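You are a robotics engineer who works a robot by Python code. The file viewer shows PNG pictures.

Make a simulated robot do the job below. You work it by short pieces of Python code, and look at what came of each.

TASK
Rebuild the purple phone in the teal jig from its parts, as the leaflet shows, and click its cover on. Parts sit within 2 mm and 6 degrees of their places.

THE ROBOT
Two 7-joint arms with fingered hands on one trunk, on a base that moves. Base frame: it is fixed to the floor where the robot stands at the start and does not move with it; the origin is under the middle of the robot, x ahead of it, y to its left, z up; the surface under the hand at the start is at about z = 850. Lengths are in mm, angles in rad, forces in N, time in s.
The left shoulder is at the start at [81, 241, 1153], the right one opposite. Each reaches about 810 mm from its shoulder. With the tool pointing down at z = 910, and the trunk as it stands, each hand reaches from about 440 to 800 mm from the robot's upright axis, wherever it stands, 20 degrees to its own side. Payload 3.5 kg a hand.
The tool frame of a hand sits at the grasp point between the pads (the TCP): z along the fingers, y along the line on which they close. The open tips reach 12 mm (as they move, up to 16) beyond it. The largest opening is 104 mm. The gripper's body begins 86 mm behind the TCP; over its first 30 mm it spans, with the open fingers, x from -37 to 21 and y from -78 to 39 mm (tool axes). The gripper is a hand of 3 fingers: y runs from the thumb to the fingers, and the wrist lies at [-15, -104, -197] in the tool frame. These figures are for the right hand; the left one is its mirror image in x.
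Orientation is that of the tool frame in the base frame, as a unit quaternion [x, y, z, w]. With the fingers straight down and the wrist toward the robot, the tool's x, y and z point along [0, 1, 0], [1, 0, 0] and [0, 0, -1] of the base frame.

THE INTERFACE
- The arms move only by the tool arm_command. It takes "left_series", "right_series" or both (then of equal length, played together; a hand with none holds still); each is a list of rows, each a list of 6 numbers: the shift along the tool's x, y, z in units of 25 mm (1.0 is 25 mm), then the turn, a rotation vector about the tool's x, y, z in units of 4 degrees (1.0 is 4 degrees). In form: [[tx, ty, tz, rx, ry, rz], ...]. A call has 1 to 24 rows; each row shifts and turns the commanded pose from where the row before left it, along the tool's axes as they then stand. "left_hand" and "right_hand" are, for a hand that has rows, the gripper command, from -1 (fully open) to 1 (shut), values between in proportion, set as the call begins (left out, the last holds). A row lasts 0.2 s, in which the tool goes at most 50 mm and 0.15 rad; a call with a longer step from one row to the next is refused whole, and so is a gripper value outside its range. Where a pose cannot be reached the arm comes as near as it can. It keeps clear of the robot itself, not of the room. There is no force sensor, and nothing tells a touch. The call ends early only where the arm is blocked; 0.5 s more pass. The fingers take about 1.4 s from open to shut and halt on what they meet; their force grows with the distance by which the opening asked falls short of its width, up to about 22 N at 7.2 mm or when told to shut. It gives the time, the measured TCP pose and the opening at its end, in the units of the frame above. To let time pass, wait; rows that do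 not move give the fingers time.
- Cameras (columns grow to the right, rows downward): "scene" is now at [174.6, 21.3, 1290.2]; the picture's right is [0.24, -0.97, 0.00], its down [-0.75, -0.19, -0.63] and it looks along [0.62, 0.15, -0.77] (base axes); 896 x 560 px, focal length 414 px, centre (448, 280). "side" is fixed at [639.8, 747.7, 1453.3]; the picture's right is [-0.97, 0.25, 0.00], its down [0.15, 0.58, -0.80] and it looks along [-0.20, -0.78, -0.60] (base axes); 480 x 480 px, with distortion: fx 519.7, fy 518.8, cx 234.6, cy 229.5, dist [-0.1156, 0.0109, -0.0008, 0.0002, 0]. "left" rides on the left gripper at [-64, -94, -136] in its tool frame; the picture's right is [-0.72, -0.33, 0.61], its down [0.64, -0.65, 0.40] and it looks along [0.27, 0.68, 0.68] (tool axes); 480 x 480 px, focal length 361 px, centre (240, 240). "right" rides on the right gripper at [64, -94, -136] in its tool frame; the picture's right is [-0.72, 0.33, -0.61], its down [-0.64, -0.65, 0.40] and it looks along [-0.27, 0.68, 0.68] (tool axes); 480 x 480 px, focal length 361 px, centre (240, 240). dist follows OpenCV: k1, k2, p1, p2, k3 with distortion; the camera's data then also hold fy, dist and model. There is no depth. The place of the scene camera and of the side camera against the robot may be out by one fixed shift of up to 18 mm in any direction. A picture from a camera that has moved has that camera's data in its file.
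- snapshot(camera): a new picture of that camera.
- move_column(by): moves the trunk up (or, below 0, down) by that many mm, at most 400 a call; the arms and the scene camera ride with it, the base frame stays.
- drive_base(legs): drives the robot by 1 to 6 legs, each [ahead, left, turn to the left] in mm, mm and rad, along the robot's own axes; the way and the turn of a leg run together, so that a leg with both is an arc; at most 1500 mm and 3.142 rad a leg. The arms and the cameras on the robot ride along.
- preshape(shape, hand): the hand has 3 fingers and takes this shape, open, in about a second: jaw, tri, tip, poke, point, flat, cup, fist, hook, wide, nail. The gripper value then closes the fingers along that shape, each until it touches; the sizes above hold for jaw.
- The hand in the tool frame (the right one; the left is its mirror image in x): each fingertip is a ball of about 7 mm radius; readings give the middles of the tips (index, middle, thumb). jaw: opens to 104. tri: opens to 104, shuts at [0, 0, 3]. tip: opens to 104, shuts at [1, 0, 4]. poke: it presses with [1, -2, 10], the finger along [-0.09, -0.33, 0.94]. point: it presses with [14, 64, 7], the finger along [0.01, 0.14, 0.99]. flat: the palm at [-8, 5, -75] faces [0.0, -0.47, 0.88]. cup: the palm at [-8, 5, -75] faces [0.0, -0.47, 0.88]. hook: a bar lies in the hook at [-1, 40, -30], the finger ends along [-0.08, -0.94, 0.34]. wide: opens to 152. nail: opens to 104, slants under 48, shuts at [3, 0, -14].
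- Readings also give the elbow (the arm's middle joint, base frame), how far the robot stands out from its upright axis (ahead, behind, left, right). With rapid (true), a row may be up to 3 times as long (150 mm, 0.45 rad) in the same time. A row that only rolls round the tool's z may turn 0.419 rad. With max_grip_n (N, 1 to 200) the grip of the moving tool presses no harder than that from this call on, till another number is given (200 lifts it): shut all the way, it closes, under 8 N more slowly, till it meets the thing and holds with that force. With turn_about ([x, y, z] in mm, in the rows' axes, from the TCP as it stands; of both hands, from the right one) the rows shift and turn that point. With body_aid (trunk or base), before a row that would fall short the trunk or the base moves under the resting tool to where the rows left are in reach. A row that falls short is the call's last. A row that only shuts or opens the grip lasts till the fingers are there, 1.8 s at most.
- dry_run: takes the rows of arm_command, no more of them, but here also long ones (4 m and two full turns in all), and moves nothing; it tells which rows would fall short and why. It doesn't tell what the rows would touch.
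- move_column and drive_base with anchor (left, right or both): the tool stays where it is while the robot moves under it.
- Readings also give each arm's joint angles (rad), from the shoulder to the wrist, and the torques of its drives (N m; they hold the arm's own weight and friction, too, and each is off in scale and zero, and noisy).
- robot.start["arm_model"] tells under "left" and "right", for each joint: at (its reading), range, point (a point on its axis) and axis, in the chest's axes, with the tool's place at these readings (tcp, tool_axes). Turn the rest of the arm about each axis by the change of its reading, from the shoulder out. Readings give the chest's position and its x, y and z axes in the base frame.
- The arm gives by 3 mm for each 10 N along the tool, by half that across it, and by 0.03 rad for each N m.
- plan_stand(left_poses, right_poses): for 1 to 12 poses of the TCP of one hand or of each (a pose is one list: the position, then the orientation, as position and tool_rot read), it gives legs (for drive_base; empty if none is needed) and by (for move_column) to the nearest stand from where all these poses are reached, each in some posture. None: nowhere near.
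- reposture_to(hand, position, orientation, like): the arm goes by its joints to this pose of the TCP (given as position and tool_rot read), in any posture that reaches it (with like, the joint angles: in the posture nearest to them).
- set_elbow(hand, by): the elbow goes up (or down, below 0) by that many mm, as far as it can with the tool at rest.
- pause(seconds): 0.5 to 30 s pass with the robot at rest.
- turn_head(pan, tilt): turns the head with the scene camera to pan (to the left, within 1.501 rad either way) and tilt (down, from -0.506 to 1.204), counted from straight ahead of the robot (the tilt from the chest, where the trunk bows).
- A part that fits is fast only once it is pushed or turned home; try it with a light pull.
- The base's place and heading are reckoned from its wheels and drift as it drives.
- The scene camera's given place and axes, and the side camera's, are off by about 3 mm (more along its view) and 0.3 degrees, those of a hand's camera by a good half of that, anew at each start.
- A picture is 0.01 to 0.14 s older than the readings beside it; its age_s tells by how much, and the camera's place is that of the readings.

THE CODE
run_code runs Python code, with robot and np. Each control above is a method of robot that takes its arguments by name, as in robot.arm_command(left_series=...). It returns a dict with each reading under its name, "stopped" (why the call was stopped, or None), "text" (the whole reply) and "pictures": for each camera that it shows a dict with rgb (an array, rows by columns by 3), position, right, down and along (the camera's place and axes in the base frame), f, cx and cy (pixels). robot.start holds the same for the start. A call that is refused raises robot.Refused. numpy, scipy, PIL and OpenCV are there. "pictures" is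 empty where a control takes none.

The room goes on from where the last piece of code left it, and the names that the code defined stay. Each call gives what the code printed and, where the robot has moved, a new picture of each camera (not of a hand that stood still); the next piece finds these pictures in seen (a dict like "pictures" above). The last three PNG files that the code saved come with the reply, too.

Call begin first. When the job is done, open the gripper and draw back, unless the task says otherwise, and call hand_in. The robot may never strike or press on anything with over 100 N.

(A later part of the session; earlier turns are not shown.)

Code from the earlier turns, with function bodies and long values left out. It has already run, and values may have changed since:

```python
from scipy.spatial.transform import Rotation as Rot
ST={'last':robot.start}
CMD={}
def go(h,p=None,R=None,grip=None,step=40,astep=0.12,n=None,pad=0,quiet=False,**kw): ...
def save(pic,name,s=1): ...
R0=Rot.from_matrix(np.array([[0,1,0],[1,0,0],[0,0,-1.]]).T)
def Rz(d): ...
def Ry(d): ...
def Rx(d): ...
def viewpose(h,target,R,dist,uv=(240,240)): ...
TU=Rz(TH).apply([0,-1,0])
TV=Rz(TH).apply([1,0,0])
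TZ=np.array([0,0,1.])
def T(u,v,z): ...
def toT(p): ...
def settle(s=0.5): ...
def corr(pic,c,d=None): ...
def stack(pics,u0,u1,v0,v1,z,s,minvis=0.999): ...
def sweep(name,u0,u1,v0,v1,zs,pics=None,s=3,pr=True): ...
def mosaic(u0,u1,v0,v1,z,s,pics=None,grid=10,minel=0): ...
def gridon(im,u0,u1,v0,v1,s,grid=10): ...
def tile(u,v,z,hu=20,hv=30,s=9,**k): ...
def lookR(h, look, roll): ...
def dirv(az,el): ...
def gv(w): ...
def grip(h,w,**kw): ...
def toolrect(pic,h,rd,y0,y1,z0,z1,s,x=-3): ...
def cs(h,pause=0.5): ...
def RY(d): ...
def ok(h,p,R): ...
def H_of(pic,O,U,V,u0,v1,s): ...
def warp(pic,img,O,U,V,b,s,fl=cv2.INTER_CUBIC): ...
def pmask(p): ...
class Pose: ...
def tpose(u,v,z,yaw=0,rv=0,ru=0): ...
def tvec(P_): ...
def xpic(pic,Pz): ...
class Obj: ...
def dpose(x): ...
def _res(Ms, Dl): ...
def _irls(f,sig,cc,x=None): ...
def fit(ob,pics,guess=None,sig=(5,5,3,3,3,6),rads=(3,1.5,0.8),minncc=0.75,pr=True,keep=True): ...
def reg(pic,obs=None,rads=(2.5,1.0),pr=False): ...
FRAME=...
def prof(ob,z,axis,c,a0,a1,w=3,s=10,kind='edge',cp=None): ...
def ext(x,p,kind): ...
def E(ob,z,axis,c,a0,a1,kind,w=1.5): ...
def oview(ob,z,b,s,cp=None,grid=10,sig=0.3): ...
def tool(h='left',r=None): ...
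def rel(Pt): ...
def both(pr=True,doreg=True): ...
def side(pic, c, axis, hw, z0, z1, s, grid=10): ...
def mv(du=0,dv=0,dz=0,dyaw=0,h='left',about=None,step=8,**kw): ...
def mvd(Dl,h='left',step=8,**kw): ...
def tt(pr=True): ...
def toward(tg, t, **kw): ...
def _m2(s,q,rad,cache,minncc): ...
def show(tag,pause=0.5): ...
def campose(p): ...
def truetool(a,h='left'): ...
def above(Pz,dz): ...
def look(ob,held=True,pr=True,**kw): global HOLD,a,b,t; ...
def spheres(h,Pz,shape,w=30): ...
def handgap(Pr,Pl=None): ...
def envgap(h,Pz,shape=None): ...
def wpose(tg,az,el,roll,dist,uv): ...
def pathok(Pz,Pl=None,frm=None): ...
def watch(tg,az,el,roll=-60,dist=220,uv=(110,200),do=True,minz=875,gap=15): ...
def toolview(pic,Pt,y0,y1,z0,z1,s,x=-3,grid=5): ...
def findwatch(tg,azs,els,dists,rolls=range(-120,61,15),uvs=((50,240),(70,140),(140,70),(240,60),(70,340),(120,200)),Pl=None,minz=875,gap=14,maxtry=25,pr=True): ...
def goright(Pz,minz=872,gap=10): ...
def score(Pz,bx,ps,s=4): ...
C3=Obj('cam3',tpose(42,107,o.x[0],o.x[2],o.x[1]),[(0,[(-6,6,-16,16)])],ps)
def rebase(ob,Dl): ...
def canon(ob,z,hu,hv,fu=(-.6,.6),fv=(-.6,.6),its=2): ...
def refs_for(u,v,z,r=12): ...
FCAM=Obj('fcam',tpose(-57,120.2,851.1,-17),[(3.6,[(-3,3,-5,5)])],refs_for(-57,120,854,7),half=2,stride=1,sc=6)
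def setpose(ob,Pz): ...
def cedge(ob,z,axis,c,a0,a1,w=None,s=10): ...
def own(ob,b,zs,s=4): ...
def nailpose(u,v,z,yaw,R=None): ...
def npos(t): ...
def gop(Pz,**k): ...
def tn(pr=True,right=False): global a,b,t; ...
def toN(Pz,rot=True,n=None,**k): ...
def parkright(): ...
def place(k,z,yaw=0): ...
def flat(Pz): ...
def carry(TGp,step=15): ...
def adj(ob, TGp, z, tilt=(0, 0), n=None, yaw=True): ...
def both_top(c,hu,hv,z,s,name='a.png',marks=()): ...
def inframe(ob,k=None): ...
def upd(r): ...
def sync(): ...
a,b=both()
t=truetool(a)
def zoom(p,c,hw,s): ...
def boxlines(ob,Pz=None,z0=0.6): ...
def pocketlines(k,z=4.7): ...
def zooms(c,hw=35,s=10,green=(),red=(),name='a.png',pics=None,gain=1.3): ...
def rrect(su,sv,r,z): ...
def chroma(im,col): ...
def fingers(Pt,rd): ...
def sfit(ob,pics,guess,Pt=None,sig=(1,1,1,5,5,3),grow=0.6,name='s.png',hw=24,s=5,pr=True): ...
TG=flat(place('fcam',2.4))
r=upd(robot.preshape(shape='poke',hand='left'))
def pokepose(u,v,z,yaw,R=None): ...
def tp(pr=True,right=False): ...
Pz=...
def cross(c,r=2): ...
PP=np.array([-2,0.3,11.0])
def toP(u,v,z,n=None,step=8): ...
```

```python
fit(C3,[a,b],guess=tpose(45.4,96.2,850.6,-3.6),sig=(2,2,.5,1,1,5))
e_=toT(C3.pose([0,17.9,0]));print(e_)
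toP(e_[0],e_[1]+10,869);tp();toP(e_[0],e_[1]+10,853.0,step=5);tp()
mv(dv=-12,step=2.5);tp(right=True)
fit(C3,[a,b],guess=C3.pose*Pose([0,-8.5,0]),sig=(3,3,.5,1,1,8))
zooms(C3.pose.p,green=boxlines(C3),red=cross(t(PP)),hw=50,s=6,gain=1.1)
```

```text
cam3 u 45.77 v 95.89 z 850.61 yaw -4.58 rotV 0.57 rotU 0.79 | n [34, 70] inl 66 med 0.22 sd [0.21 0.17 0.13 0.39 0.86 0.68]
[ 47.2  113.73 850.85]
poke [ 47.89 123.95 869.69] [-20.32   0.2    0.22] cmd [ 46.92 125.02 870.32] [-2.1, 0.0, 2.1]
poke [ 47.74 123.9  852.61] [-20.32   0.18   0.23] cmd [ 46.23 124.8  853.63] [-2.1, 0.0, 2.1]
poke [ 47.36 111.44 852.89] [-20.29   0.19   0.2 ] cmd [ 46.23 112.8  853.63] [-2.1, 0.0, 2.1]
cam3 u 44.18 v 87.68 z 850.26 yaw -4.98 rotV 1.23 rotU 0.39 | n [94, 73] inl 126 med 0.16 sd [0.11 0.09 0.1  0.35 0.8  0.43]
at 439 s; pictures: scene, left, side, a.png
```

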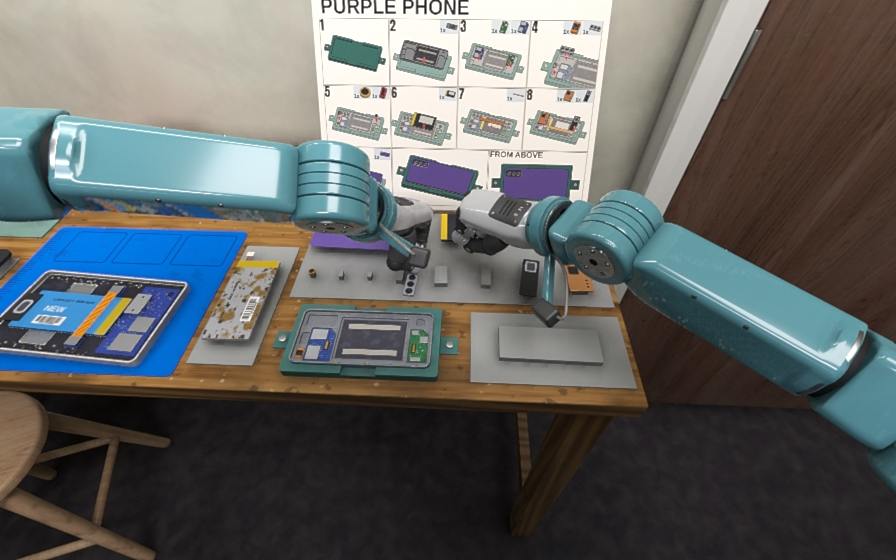

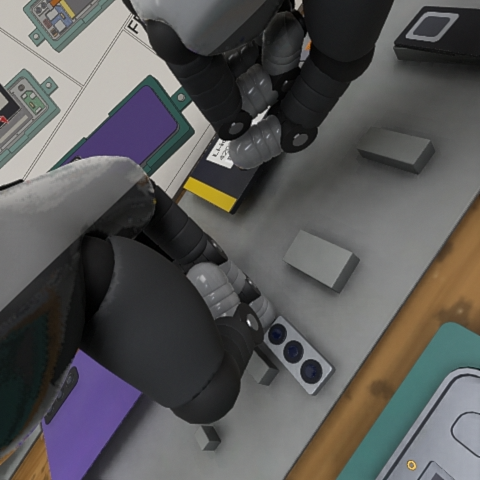

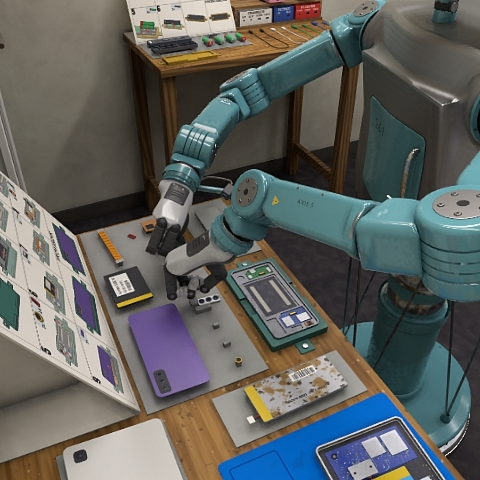

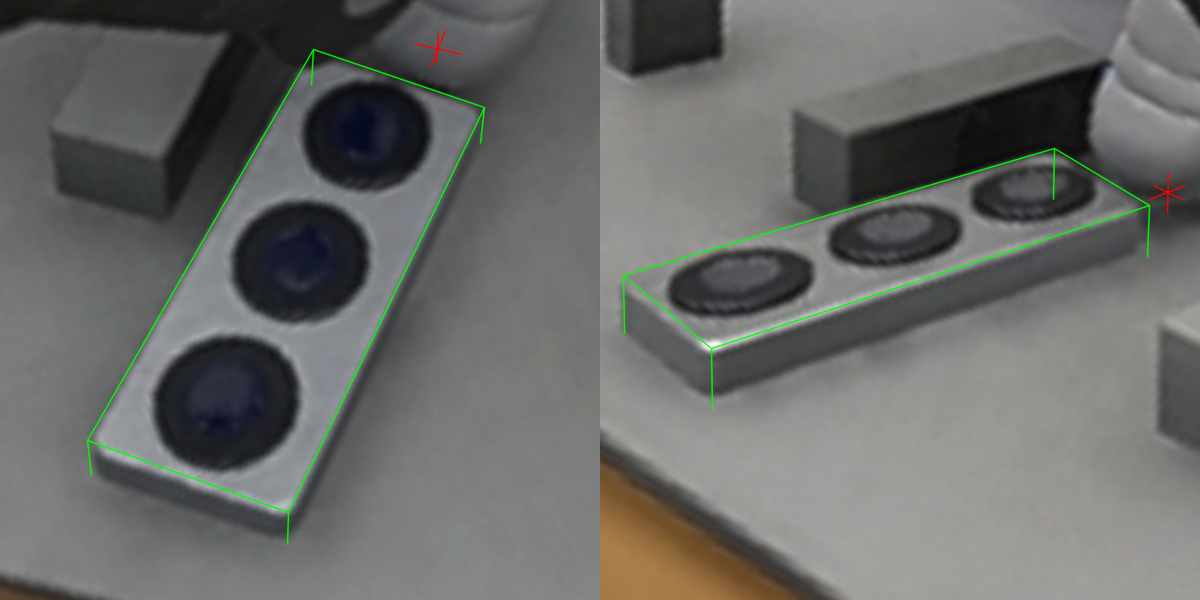

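```python
mv(du=-1.5,dv=-10.5,step=2.5);mv(dv=3,n=1);tp(right=True)
fit(C3,[a,b],guess=C3.pose*Pose([0,-10.5,0]),sig=(3,3,.5,1,1,8))
NR=[a,b]
mv(dz=40,step=15);parkright()
upd(robot.preshape(shape='fist',hand='left'))
c_=tvec(C3.pose)
for yaw,pit,rol,uv in((0,35,-12,(340,230)),(-90,10,0,(340,250)),(-45,25,-5,(340,230)),(20,5,0,(340,260))):
    R=Rz(yaw)*Ry(pit)*Rx(rol)*R0;p=viewpose('left',C3.pose.p,R,215,uv)
    if envgap('left',Pose(p,R))[1]>875 and ok('left',p,R)=='ok':
        go('left',p,R,quiet=True);NR.append(reg(cs('left')))
print(len(NR))
C3b=Obj('cam',flat(C3.pose),[(5.5,[(-5,5,-16,16)])],NR,half=2.5,stride=2)
print('lens',own(C3b,(-6,6,-17,17),np.arange(2,9,.1)),'dome',own(C3b,(-3,3,-3,3),np.arange(2,9,.1)),'end',own(C3b,(-9,9,-20,-17),np.arange(2,9,.1)))
save(np.hstack([oview(C3b,z,(-14,14,-22,22),16,grid=5) for z in(4.6,5.3,6)]),'a.png')
```

```text
poke [ 45.83 104.41 852.42] [-20.31   0.21   0.26] cmd [ 44.73 105.3  853.63] [-2.1, 0.0, 2.1]
cam3 u 42.69 v 77.74 z 850.53 yaw -5.80 rotV 3.38 rotU -0.23 | n [96, 84] inl 125 med 0.19 sd [0.11 0.09 0.09 0.41 0.69 0.42]
6
lens (np.float64(5.7), np.float32(0.83), 6) dome (np.float64(4.5), np.float32(0.07), 6) end (np.float64(4.6), np.float32(0.92), 6)
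at 458 s; pictures: scene, right, left, side, a.png
```

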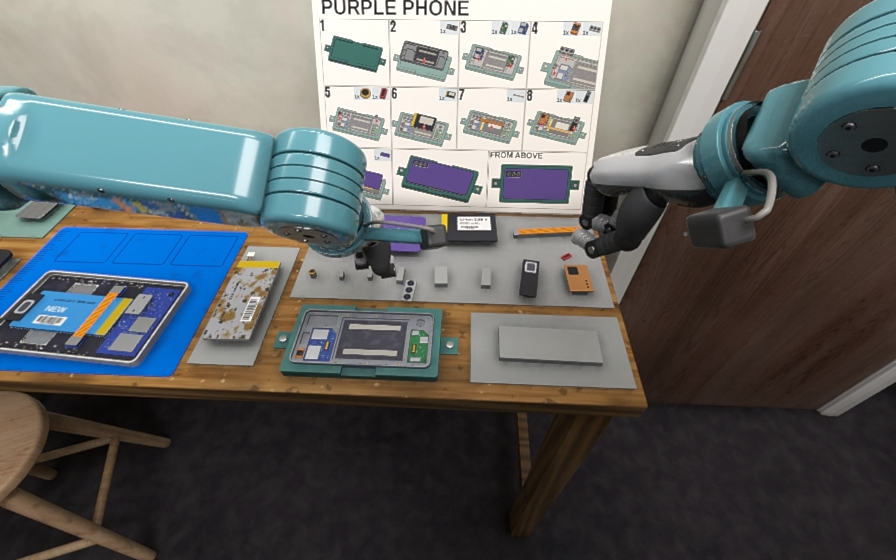

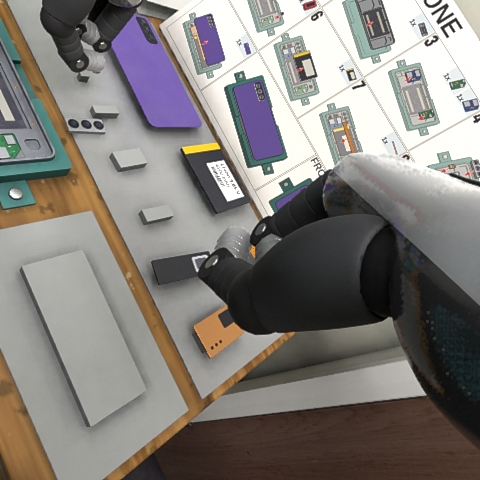

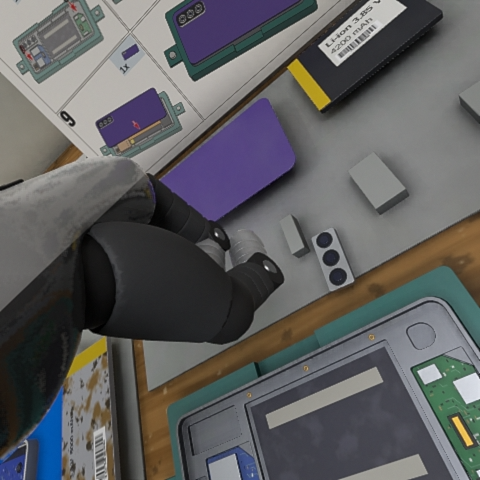

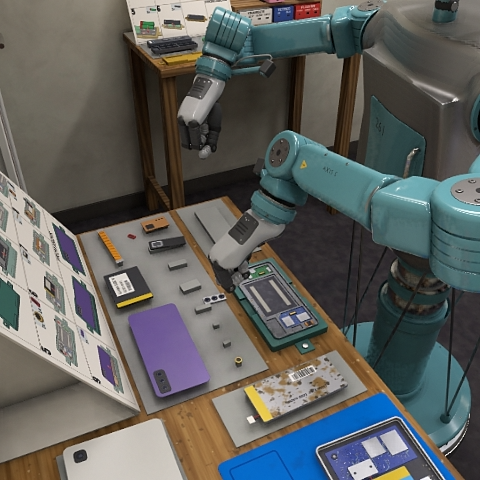

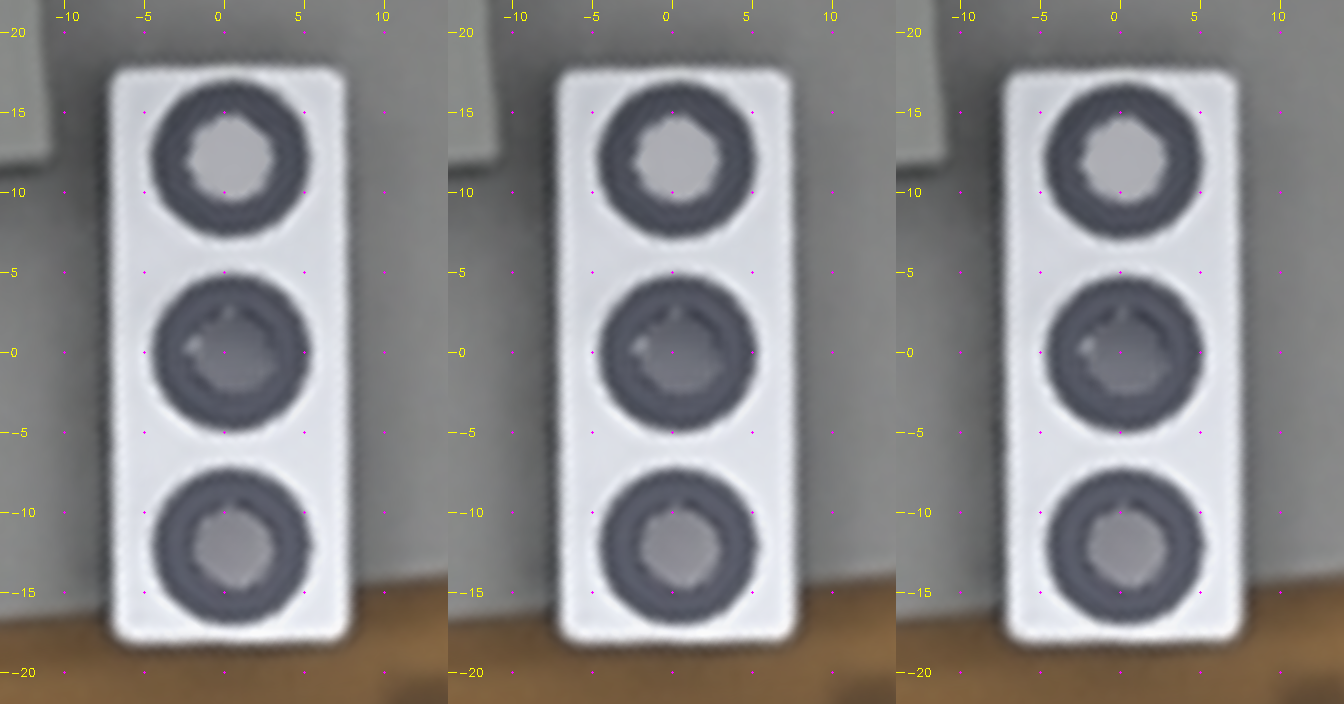

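```python
C3=C3b;rebase(C3,Pose([0.35,-0.15,0.57]));C3.size=(14.9,35.9,4.6);C3.half=1.6;C3.sc=5
C3.setlayers([(4.9,[(4.95*np.cos(q),)*2+(c+4.95*np.sin(q),)*2 for c in(-12.1,0,12.1) for q in np.linspace(0,2*np.pi,16,endpoint=False)])]);C3._c=[]
c_=tvec(C3.pose);print(c_)
gop(nailpose(c_[0],c_[1],920,c_[3]-90))
upd(robot.preshape(shape='nail',hand='left'));grip('left',18)
PKP=nailpose(c_[0],c_[1],853.3,c_[3]-90)
gop(above(PKP,18),step=15);tn();sync()
fit(C3,[a],sig=(1,1,.1,.3,.3,3),keep=False)
toN(above(PKP,6));tn();toN(PKP,rot=False,n=1);tn()
grip('left',0,max_grip_n=5);tn();print(ST['last']['left_fingertips'])
fit(C3,[a],sig=(1,1,.1,1,1,3),rads=(2,1));HOLD=t.inv()*C3.pose;print(HOLD.p)
mv(dz=8,n=2);tn();fit(C3,[a],guess=t*HOLD,sig=(1,.7,.7,5,3,3),rads=(2,1));HOLD=t.inv()*C3.pose;print(HOLD.p)
zooms(C3.pose.p,green=boxlines(C3),hw=50,s=8,pics=[a])
```

```text
[ 43.03  77.55 851.1   -5.8    0.     0.  ]
nail [ 43.79  77.2  870.84 -95.89  -0.05   0.03] cmd [ 43.03  77.55 871.3 ] w 18.6
cam u 43.08 v 77.56 z 851.10 yaw -5.54 rotV -0.03 rotU 0.02 | n [29] inl 25 med 0.07 sd [0.18 0.13 0.1  0.3  0.3  1.01]
nail [ 42.71  78.3  859.3  -95.85   0.31  -0.1 ] cmd [ 43.04  77.55 859.3 ] w 18.6
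nail [ 42.85  76.86 852.81 -95.85   0.32  -0.12] cmd [ 43.35  76.81 853.3 ] w 18.6
nail [ 42.98  76.92 853.57 -95.82   0.3   -0.09] cmd [ 43.35  76.81 853.3 ] w 10.3
[[-3.7, 11.4, -14.4], [8.5, -4.2, -54.7], [-2.8, -13.4, -15.9]]
cam u 42.55 v 77.42 z 851.10 yaw -6.03 rotV -0.21 rotU 0.40 | n [34] inl 34 med 0.07 sd [0.13 0.14 0.1  0.76 0.88 0.69]
[-2.16  0.33 -3.52]
nail [ 43.21  76.98 860.63 -95.87   0.36  -0.08] cmd [ 43.35  76.81 861.3 ] w 9.6
cam u 42.37 v 77.71 z 858.05 yaw -7.58 rotV -0.30 rotU 5.65 | n [32] inl 32 med 0.05 sd [0.43 0.33 0.55 1.5  1.72 0.98]
[-1.97 -0.11 -3.41]
at 473 s; pictures: scene, left, side, a.png
```

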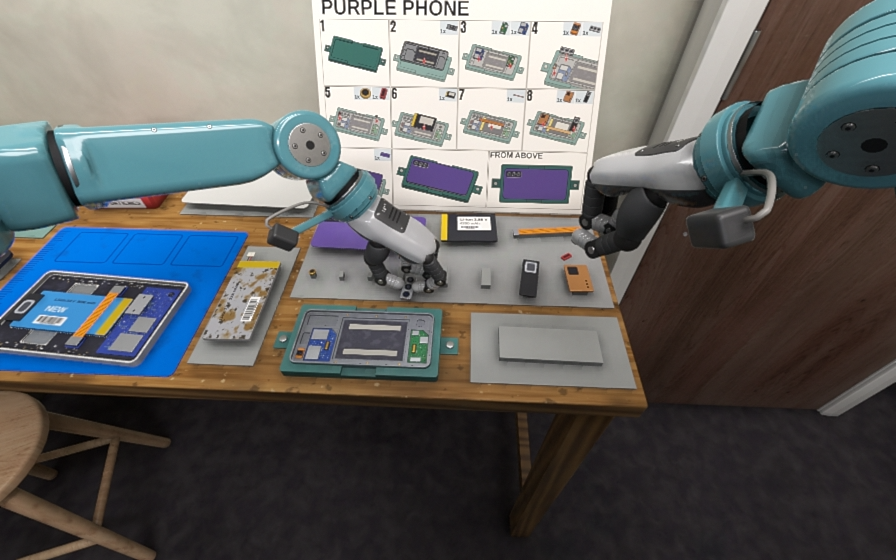

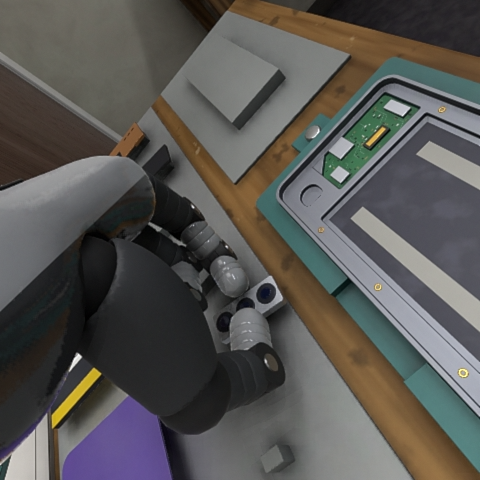

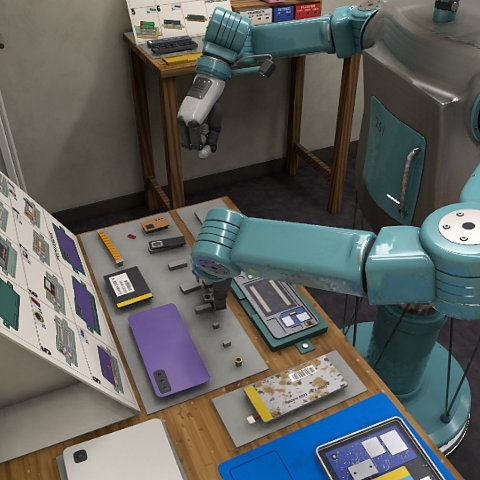

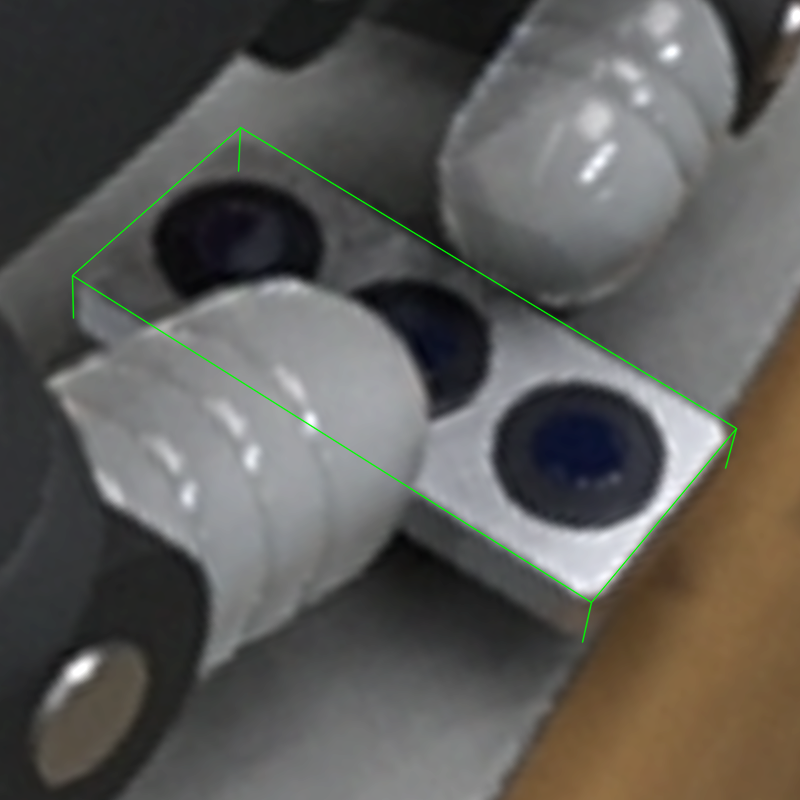

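```python
sync();mv(dz=22,step=6)
TG=flat(place('cam',2.5,90));g=tvec(TG);print(TG)
tn();carry(above(TG,24),step=10);tn()
fit(C3,[a],guess=t*HOLD,sig=(1,.7,.7,6,3,3),rads=(2,1));HOLD=t.inv()*C3.pose;print(HOLD.p)
carry(above(TG,13),step=6)
PL=above(TG,4)*HOLD.inv()
Pz=findwatch(TG.p,[80,65,50],[30,40],[190,220,250],uvs=((80,240),(90,150),(150,90),(120,200),(110,330),(70,340)),Pl=[PL,above(PL,25)],minz=885)
if Pz: goright(Pz)
look(C3,rads=(2,1),sig=(2,2,2,6,6,5))
zooms(C3.pose.p,green=boxlines(C3),red=pocketlines('cam'),hw=55,s=6,gain=1.1)
```

```text
u -59.48 v 19.28 z 858.35 yaw 90.05 rotV 0.00 rotU 0.00
nail [ 44.    77.33 883.01 -95.86   0.4   -0.04] cmd [ 43.21  77.02 882.65] w 9.6
nail [-60.85  18.66 885.44   1.97  -5.79  -0.38] cmd [-59.96  19.87 884.61] w 9.2
cam u -61.05 v 17.34 z 882.70 yaw 93.47 rotV -1.32 rotU 1.74 | n [33] inl 32 med 0.05 sd [0.42 0.3  0.56 1.73 1.66 1.12]
[-2.08 -0.5  -3.3 ]
view (80, 30, -60, 220, (90, 150)) [ 10.13  98.3  904.23] gap 31
cam u -59.93 v 19.40 z 870.40 yaw 91.68 rotV -1.30 rotU 2.94 | n [32, 42] inl 61 med 0.09 sd [0.13 0.12 0.1  0.42 1.24 0.52]
   tool [-61.13  19.34 867.51  -1.32  -7.44  -1.71] cmd [-60.22  20.91 866.98] w 9.2
at 486 s; pictures: scene, right, left, side, a.png
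```

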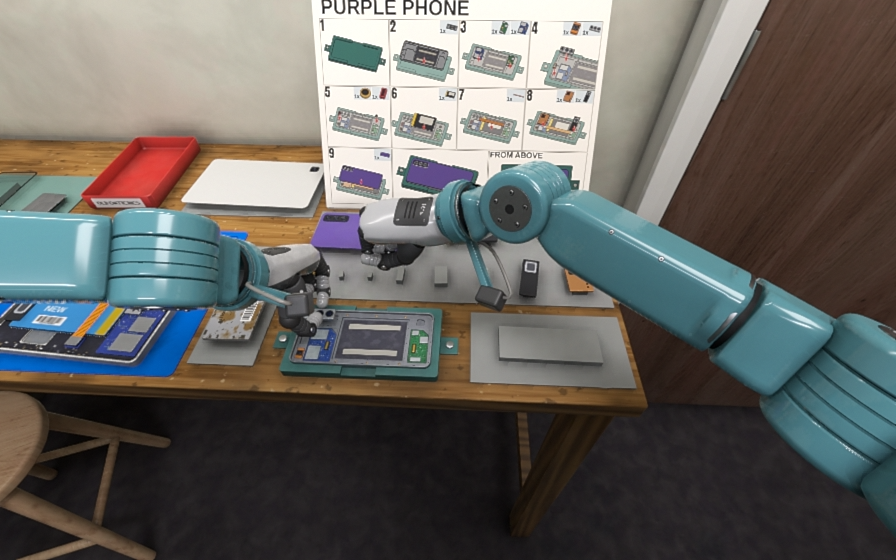

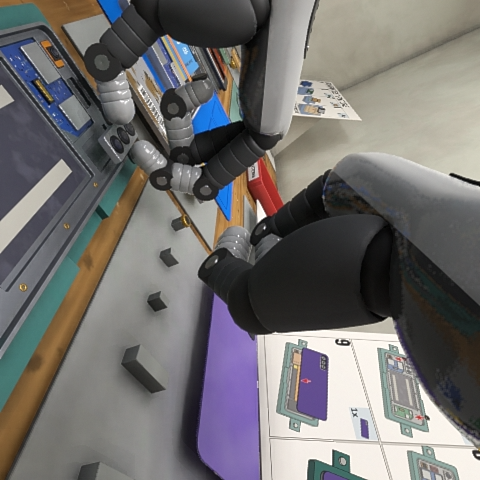

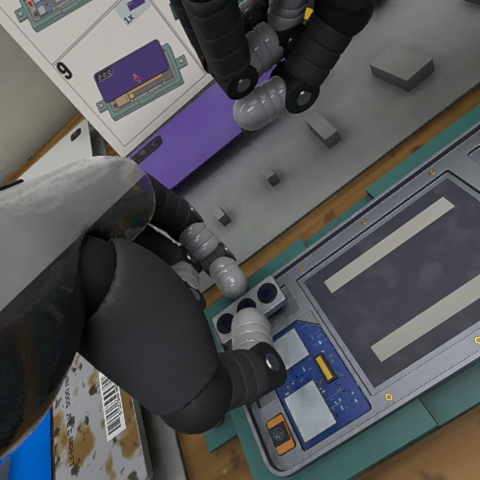

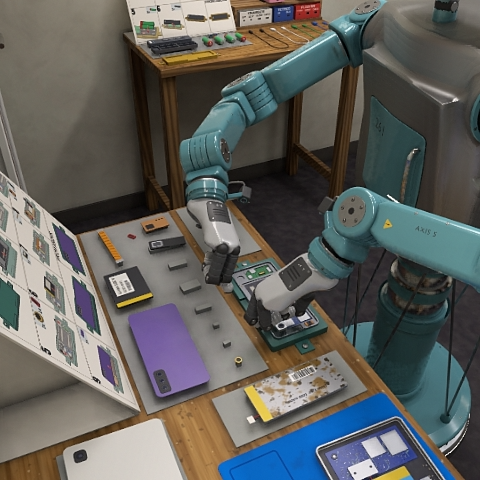

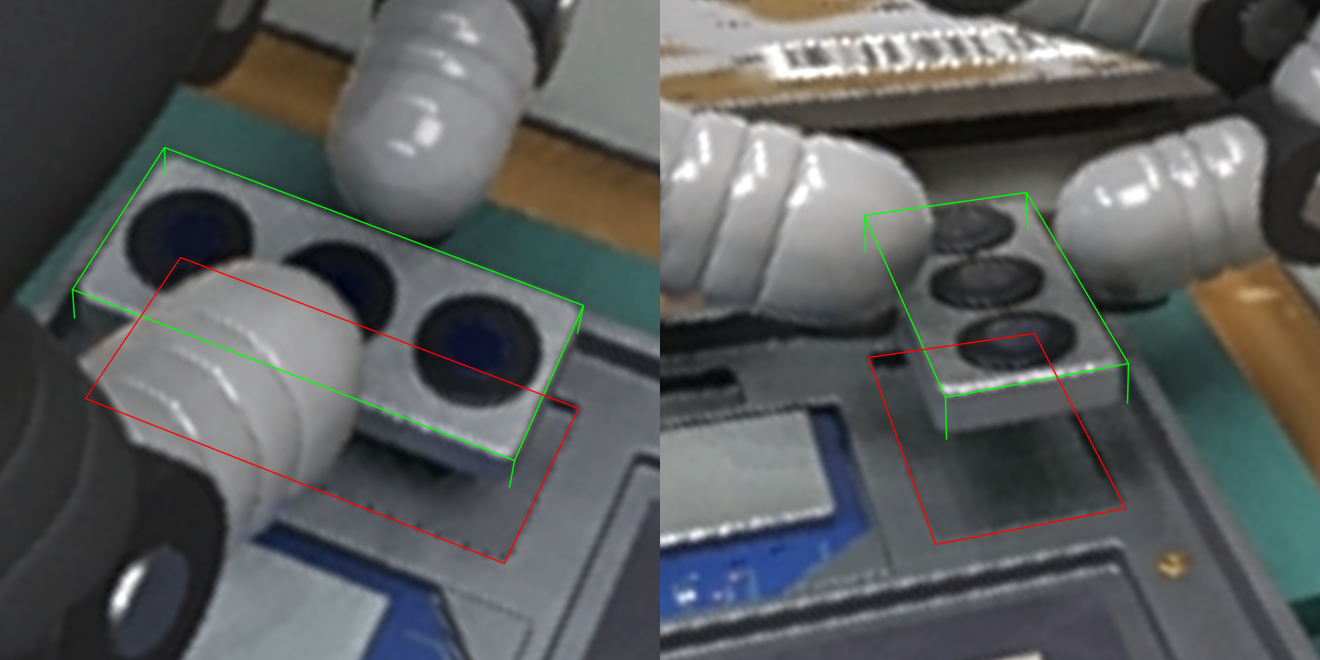

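```python
K3=dict(rads=(2,1),sig=(2,2,2,6,6,5))
adj(C3,TG,865.5,tilt=(0,2.5));look(C3,**K3)
adj(C3,TG,862.0,n=1);look(C3,**K3)
zooms(C3.pose.p,green=boxlines(C3),red=pocketlines('cam'),hw=55,s=6,gain=1.1)
```

```text
cam u -59.40 v 19.99 z 865.57 yaw 89.38 rotV -4.24 rotU 2.56 | n [32, 41] inl 60 med 0.09 sd [0.14 0.12 0.12 0.57 1.31 0.53]
   tool [-60.64  19.97 862.77  -3.41  -7.26   0.55] cmd [-59.77  20.95 862.08] w 9.2
cam u -59.89 v 18.87 z 861.87 yaw 86.25 rotV -4.32 rotU 3.49 | n [32, 44] inl 65 med 0.07 sd [0.14 0.12 0.11 0.43 1.33 0.48]
   tool [-60.59  18.9  859.18  -2.91  -7.25   0.56] cmd [-59.85  20.23 858.5 ] w 9.2
at 489 s; pictures: scene, left, side, a.png
```

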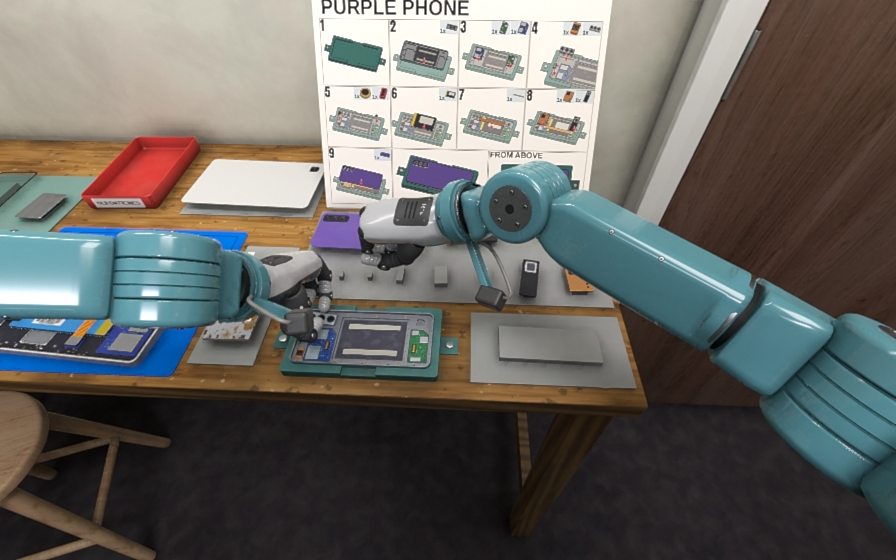

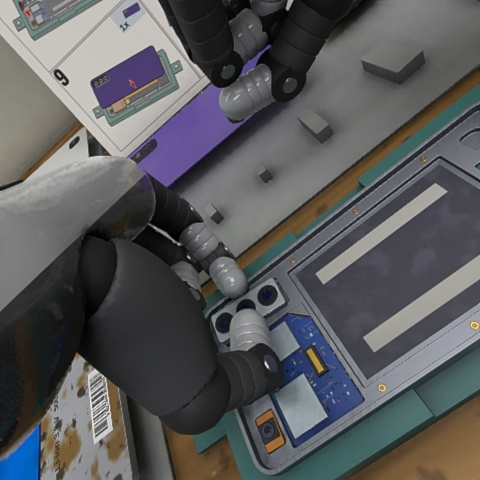

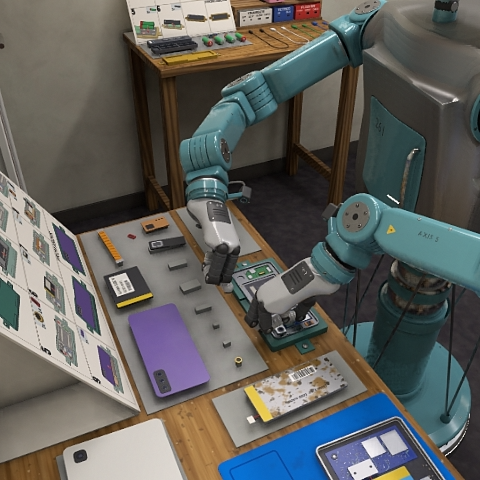

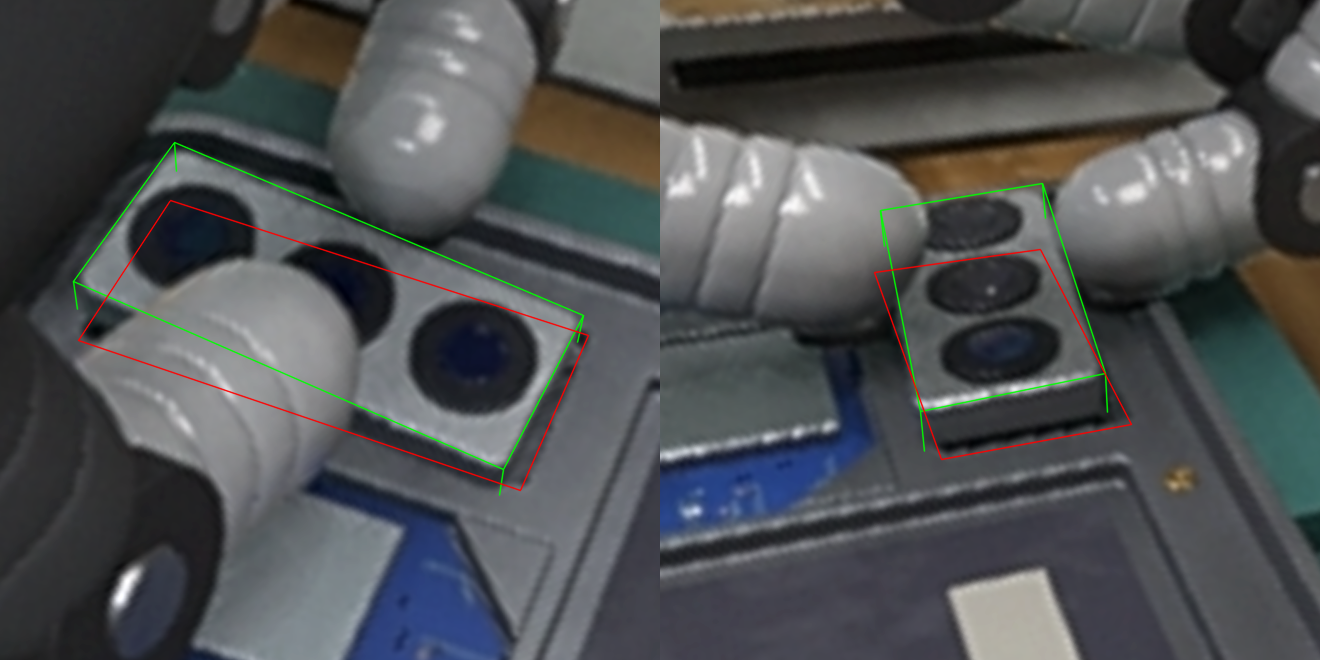

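```python
adj(C3,TG,862.1,n=1);look(C3,**K3)
def off(ob,TGp):
    v=tvec(ob.pose);g=tvec(TGp);return v[0]-g[0],v[1]-g[1],(v[3]-g[3]+180)%360-180
print(off(C3,TG))
```

```text
cam u -59.16 v 20.20 z 861.98 yaw 89.38 rotV -4.56 rotU 3.77 | n [32, 44] inl 66 med 0.08 sd [0.14 0.12 0.12 0.43 1.35 0.48]
   tool [-59.76  20.16 859.31   0.82  -7.3    0.57] cmd [-59.45  20.59 858.74] w 9.2
(np.float64(0.3193029715098703), np.float64(0.9196110696598225), np.float64(-0.6673421727122673))
at 490 s; pictures: scene, left, side
```

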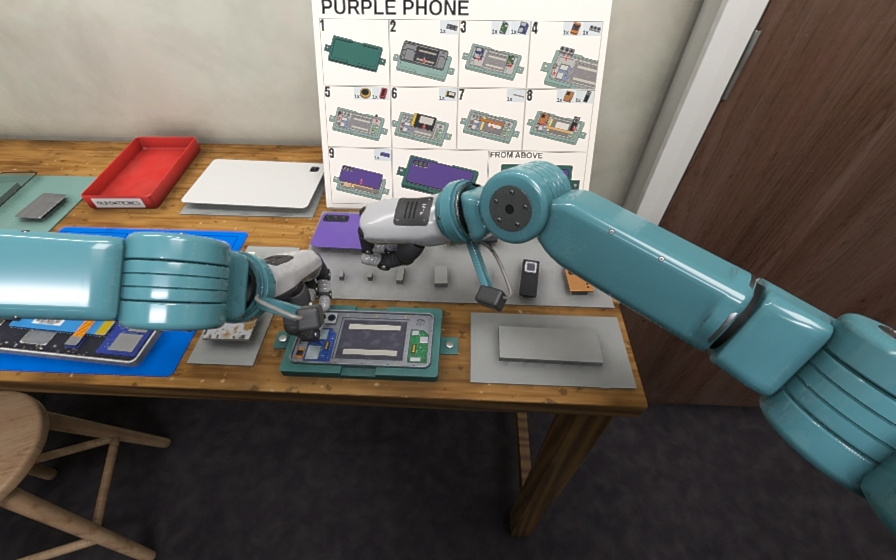

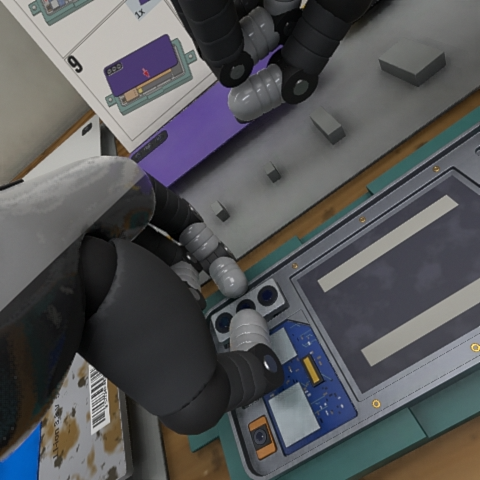

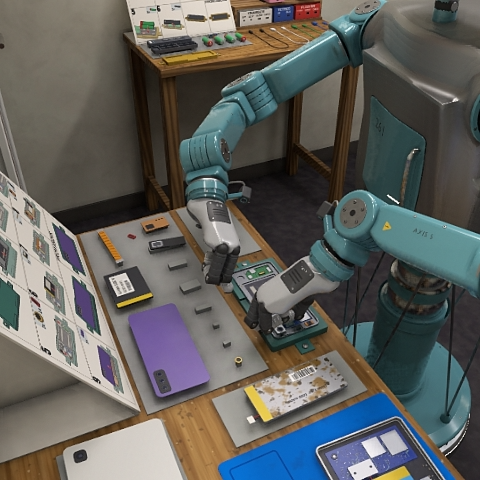

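```python
def servo(ob,TGp,z,lookf,tol=0.3,ytol=0.8,tries=7,gain=0.75):
    for i in range(tries):
        du,dv,dy=off(ob,TGp)
        if max(abs(du),abs(dv))<tol and abs(dy)<ytol: print('aligned',np.round([du,dv,dy],2));return True
        mv(du=-gain*du,dv=-gain*dv,dz=np.clip(z-tvec(ob.pose)[2],-1,1)*0.5,dyaw=-gain*dy if abs(dy)>ytol*0.6 else 0,about=ob.pose.p,n=1)
        lookf()
    print('not aligned',np.round(off(ob,TGp),2));return False
def lk(ob,**k):
    def f():
        look(ob,pr=False,**k);print(ob.pose,'| tool',rel(t)[:3])
    return f
if servo(C3,TG,862.0,lk(C3,**K3)):
    grip('left',17);settle()
    C3.pose=TG;look(C3,held=False,**K3);inframe(C3,'cam')
    zooms(C3.pose.p,green=boxlines(C3),red=pocketlines('cam'),hw=55,s=6,gain=1.1)
```

```text
u -59.56 v 18.64 z 861.93 yaw 90.11 rotV -4.55 rotU 3.77 | tool [-60.15  18.59 859.27]
u -59.54 v 18.66 z 861.98 yaw 90.12 rotV -4.42 rotU 3.72 | tool [-60.14  18.63 859.32]
u -59.57 v 19.74 z 861.99 yaw 90.13 rotV -4.11 rotU 3.66 | tool [-60.18  19.72 859.33]
u -59.53 v 19.67 z 862.00 yaw 90.11 rotV -4.33 rotU 3.72 | tool [-60.14  19.65 859.32]
u -59.56 v 19.68 z 861.99 yaw 90.12 rotV -4.44 rotU 3.72 | tool [-60.17  19.65 859.31]
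u -58.69 v 18.70 z 862.03 yaw 96.24 rotV -4.80 rotU 3.37 | tool [-60.17  18.61 859.28]
u -59.20 v 19.58 z 861.88 yaw 87.17 rotV -5.70 rotU 4.61 | tool [-60.    19.6  859.31]
not aligned [ 0.28  0.3  -2.88]
at 496 s; pictures: scene, left, side
```

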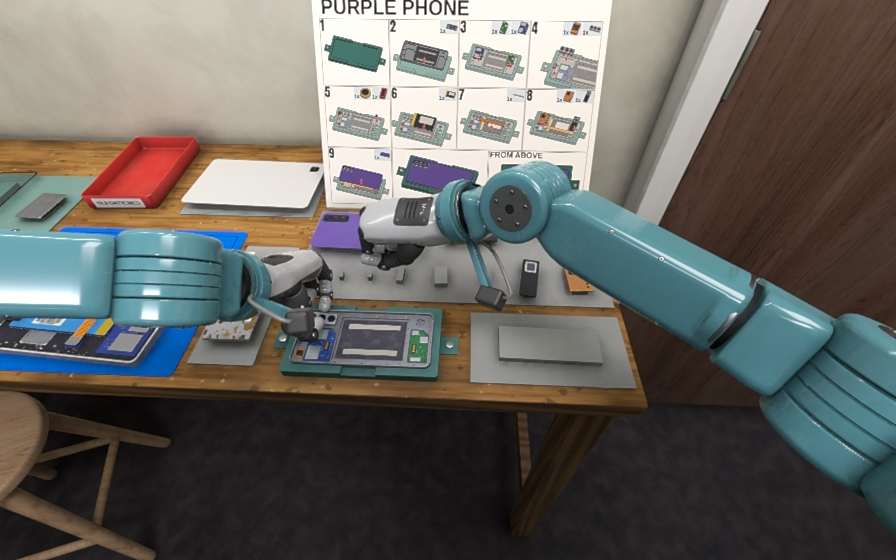

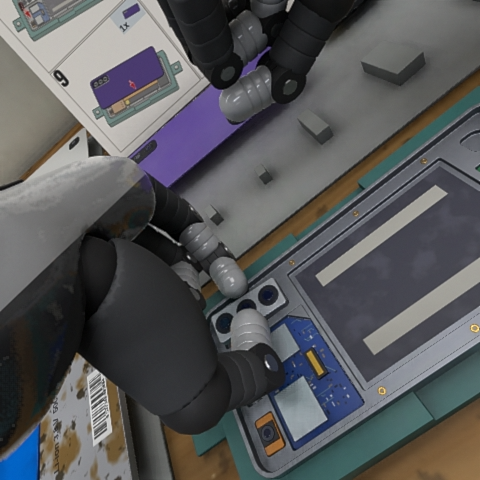

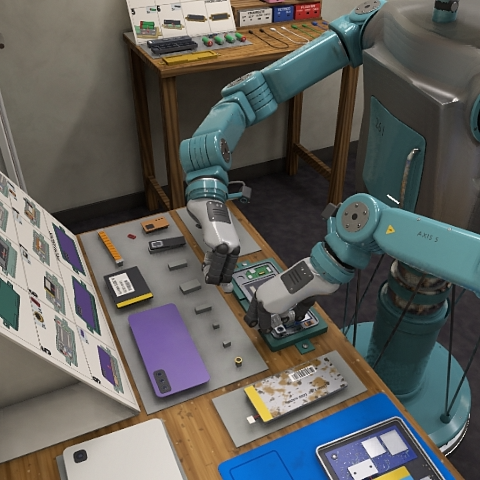

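```python
if servo(C3,TG,862.0,lk(C3,**K3),tol=0.42,ytol=1.0,gain=0.9,tries=6):
    grip('left',17);settle()
    C3.pose=TG;look(C3,held=False,**K3);inframe(C3,'cam')
    zooms(C3.pose.p,green=boxlines(C3),red=pocketlines('cam'),hw=55,s=6,gain=1.1)
```

```text
u -59.93 v 18.74 z 861.80 yaw 89.78 rotV -5.40 rotU 4.65 | tool [-60.71  18.72 859.27]
u -59.90 v 18.75 z 861.87 yaw 89.83 rotV -5.19 rotU 4.88 | tool [-60.64  18.76 859.33]
u -58.90 v 19.78 z 861.82 yaw 89.86 rotV -5.01 rotU 4.87 | tool [-59.65  19.8  859.31]
u -59.99 v 19.75 z 861.81 yaw 89.70 rotV -5.41 rotU 4.69 | tool [-60.75  19.73 859.31]
u -58.88 v 18.75 z 861.80 yaw 89.73 rotV -5.40 rotU 4.82 | tool [-59.63  18.73 859.27]
u -59.97 v 19.76 z 861.79 yaw 89.69 rotV -5.31 rotU 4.73 | tool [-60.72  19.76 859.3 ]
not aligned [-0.48  0.48 -0.36]
at 502 s; pictures: scene, side
```

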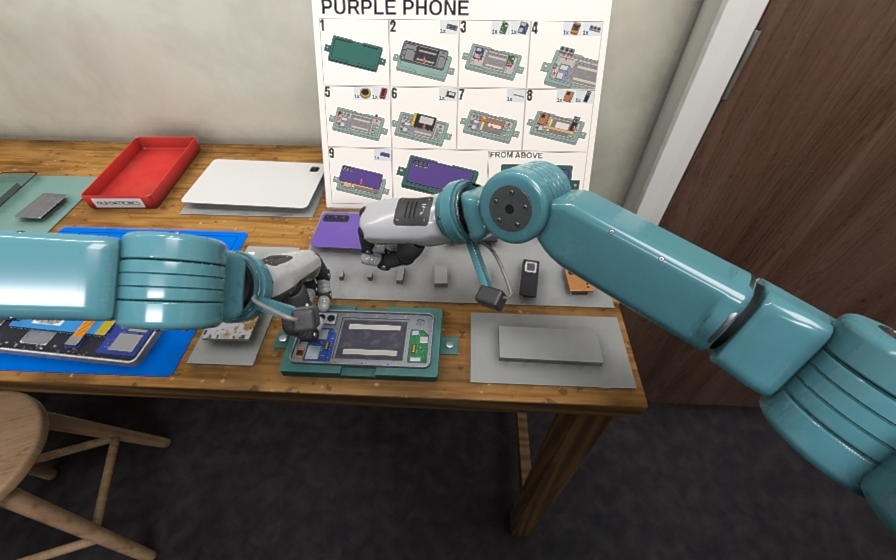

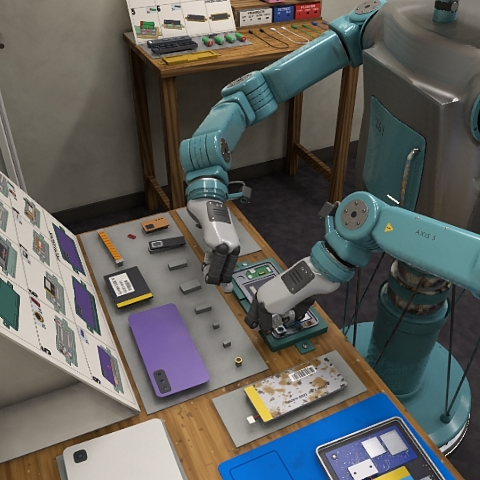

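```python
def raw(rows,h='left',**kw):
    # rows in mm and degrees, tool axes; CMD follows
    p,R=CMD[h]
    for r_ in rows:
        p=p+R.apply(r_[:3]);R=R*Rot.from_rotvec(np.radians(r_[3:]))
    r=upd(robot.arm_command(**{h+'_series':[[float(x) for x in list(np.array(r_[:3])/25)+list(np.array(r_[3:])/4)] for r_ in rows]},**kw));CMD[h]=(p,R);return r
def fine(du,dv,dz=0,L=10.0,pre=2.0):
    R=CMD['left'][1];d=R.inv().apply(du*TU+dv*TV+dz*TZ)
    k=np.round(d[:2]/1.04)*1.04;f=d[:2]-k
    ax=np.degrees(f[1]/L);ay=-np.degrees(f[0]/L)
    return raw([[0,0,-pre,0,0,0],[0,0,0,ax,ay,0],[0,0,-L/2,0,0,0],[0,0,-L/2,0,0,0],[0,0,0,-ax,-ay,0],[k[0],k[1],L/2,0,0,0],[0,0,L/2,0,0,0],[0,0,pre+d[2],0,0,0]])
du,dv,dy=off(C3,TG);t0_=rel(t)
fine(-du,-dv);lk(C3,**K3)();print(rel(t)-t0_,off(C3,TG))
```

```text
u -59.51 v 19.76 z 862.31 yaw 91.80 rotV 0.35 rotU 7.02 | tool [-60.3   19.34 859.92]
[ 0.42 -0.42  0.62 -0.04 -0.05  0.31] (np.float64(-0.025176455087404292), np.float64(0.4851593050482279), np.float64(1.7477780252787056))
at 505 s; pictures: scene, side
```

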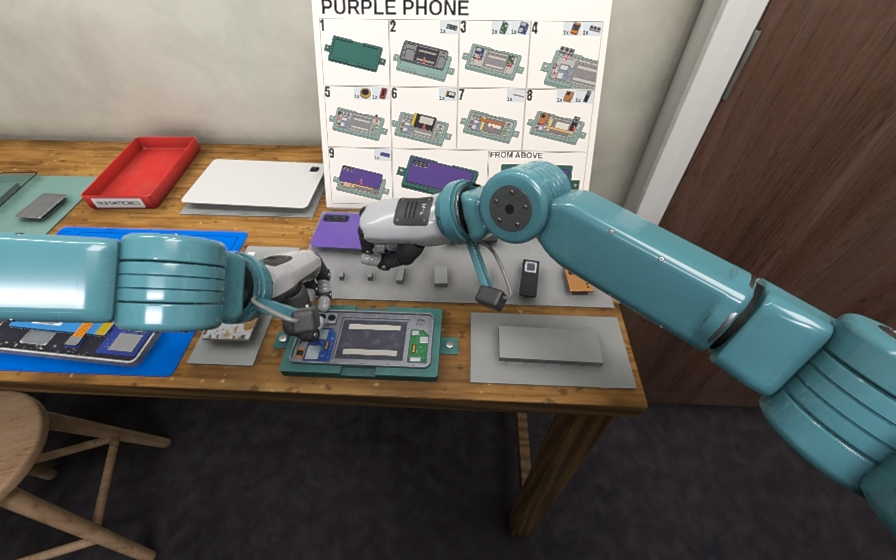

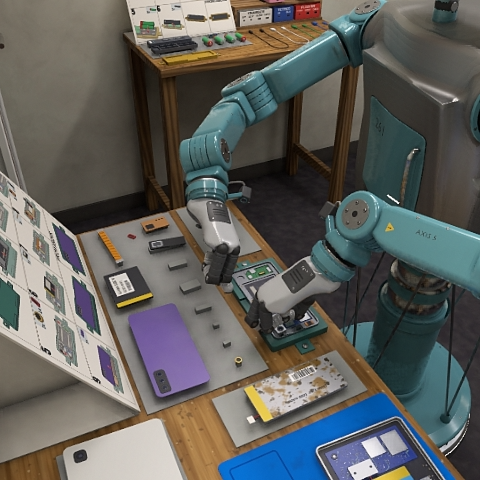

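```python
fine(0,-0.45,dz=-0.3);lk(C3,**K3)()
du,dv,dy=off(C3,TG);print(du,dv,dy)
if abs(dy)>0.9: mv(dyaw=-dy,n=1);lk(C3,**K3)()
du,dv,dy=off(C3,TG);print(du,dv,dy)
if max(abs(du),abs(dv))<0.6:
    grip('left',17);settle()
    C3.pose=TG;look(C3,held=False,**K3);inframe(C3,'cam')
zooms(C3.pose.p,green=boxlines(C3),red=pocketlines('cam'),hw=55,s=6,gain=1.1)
```

```text
u -59.47 v 19.03 z 861.67 yaw 89.85 rotV -2.26 rotU 7.21 | tool [-60.34  18.61 859.66]
0.016531950648214888 -0.24901266394039112 -0.1991639486743111
0.016531950648214888 -0.24901266394039112 -0.1991639486743111
cam u -59.70 v 19.91 z 858.41 yaw 90.14 rotV -2.11 rotU 0.84 | n [40, 47] inl 70 med 0.08 sd [0.12 0.11 0.1  0.41 1.13 0.44]
   tool [-60.37  18.63 859.59  -0.32  -7.37   0.88] cmd [-59.5   19.75 858.97] w 17.7
cam in frame [-58.16  25.26   2.56] ypr [90.09 -2.07  0.9 ] off [-0.22  0.63]
at 509 s; pictures: scene, left, side, a.png
```

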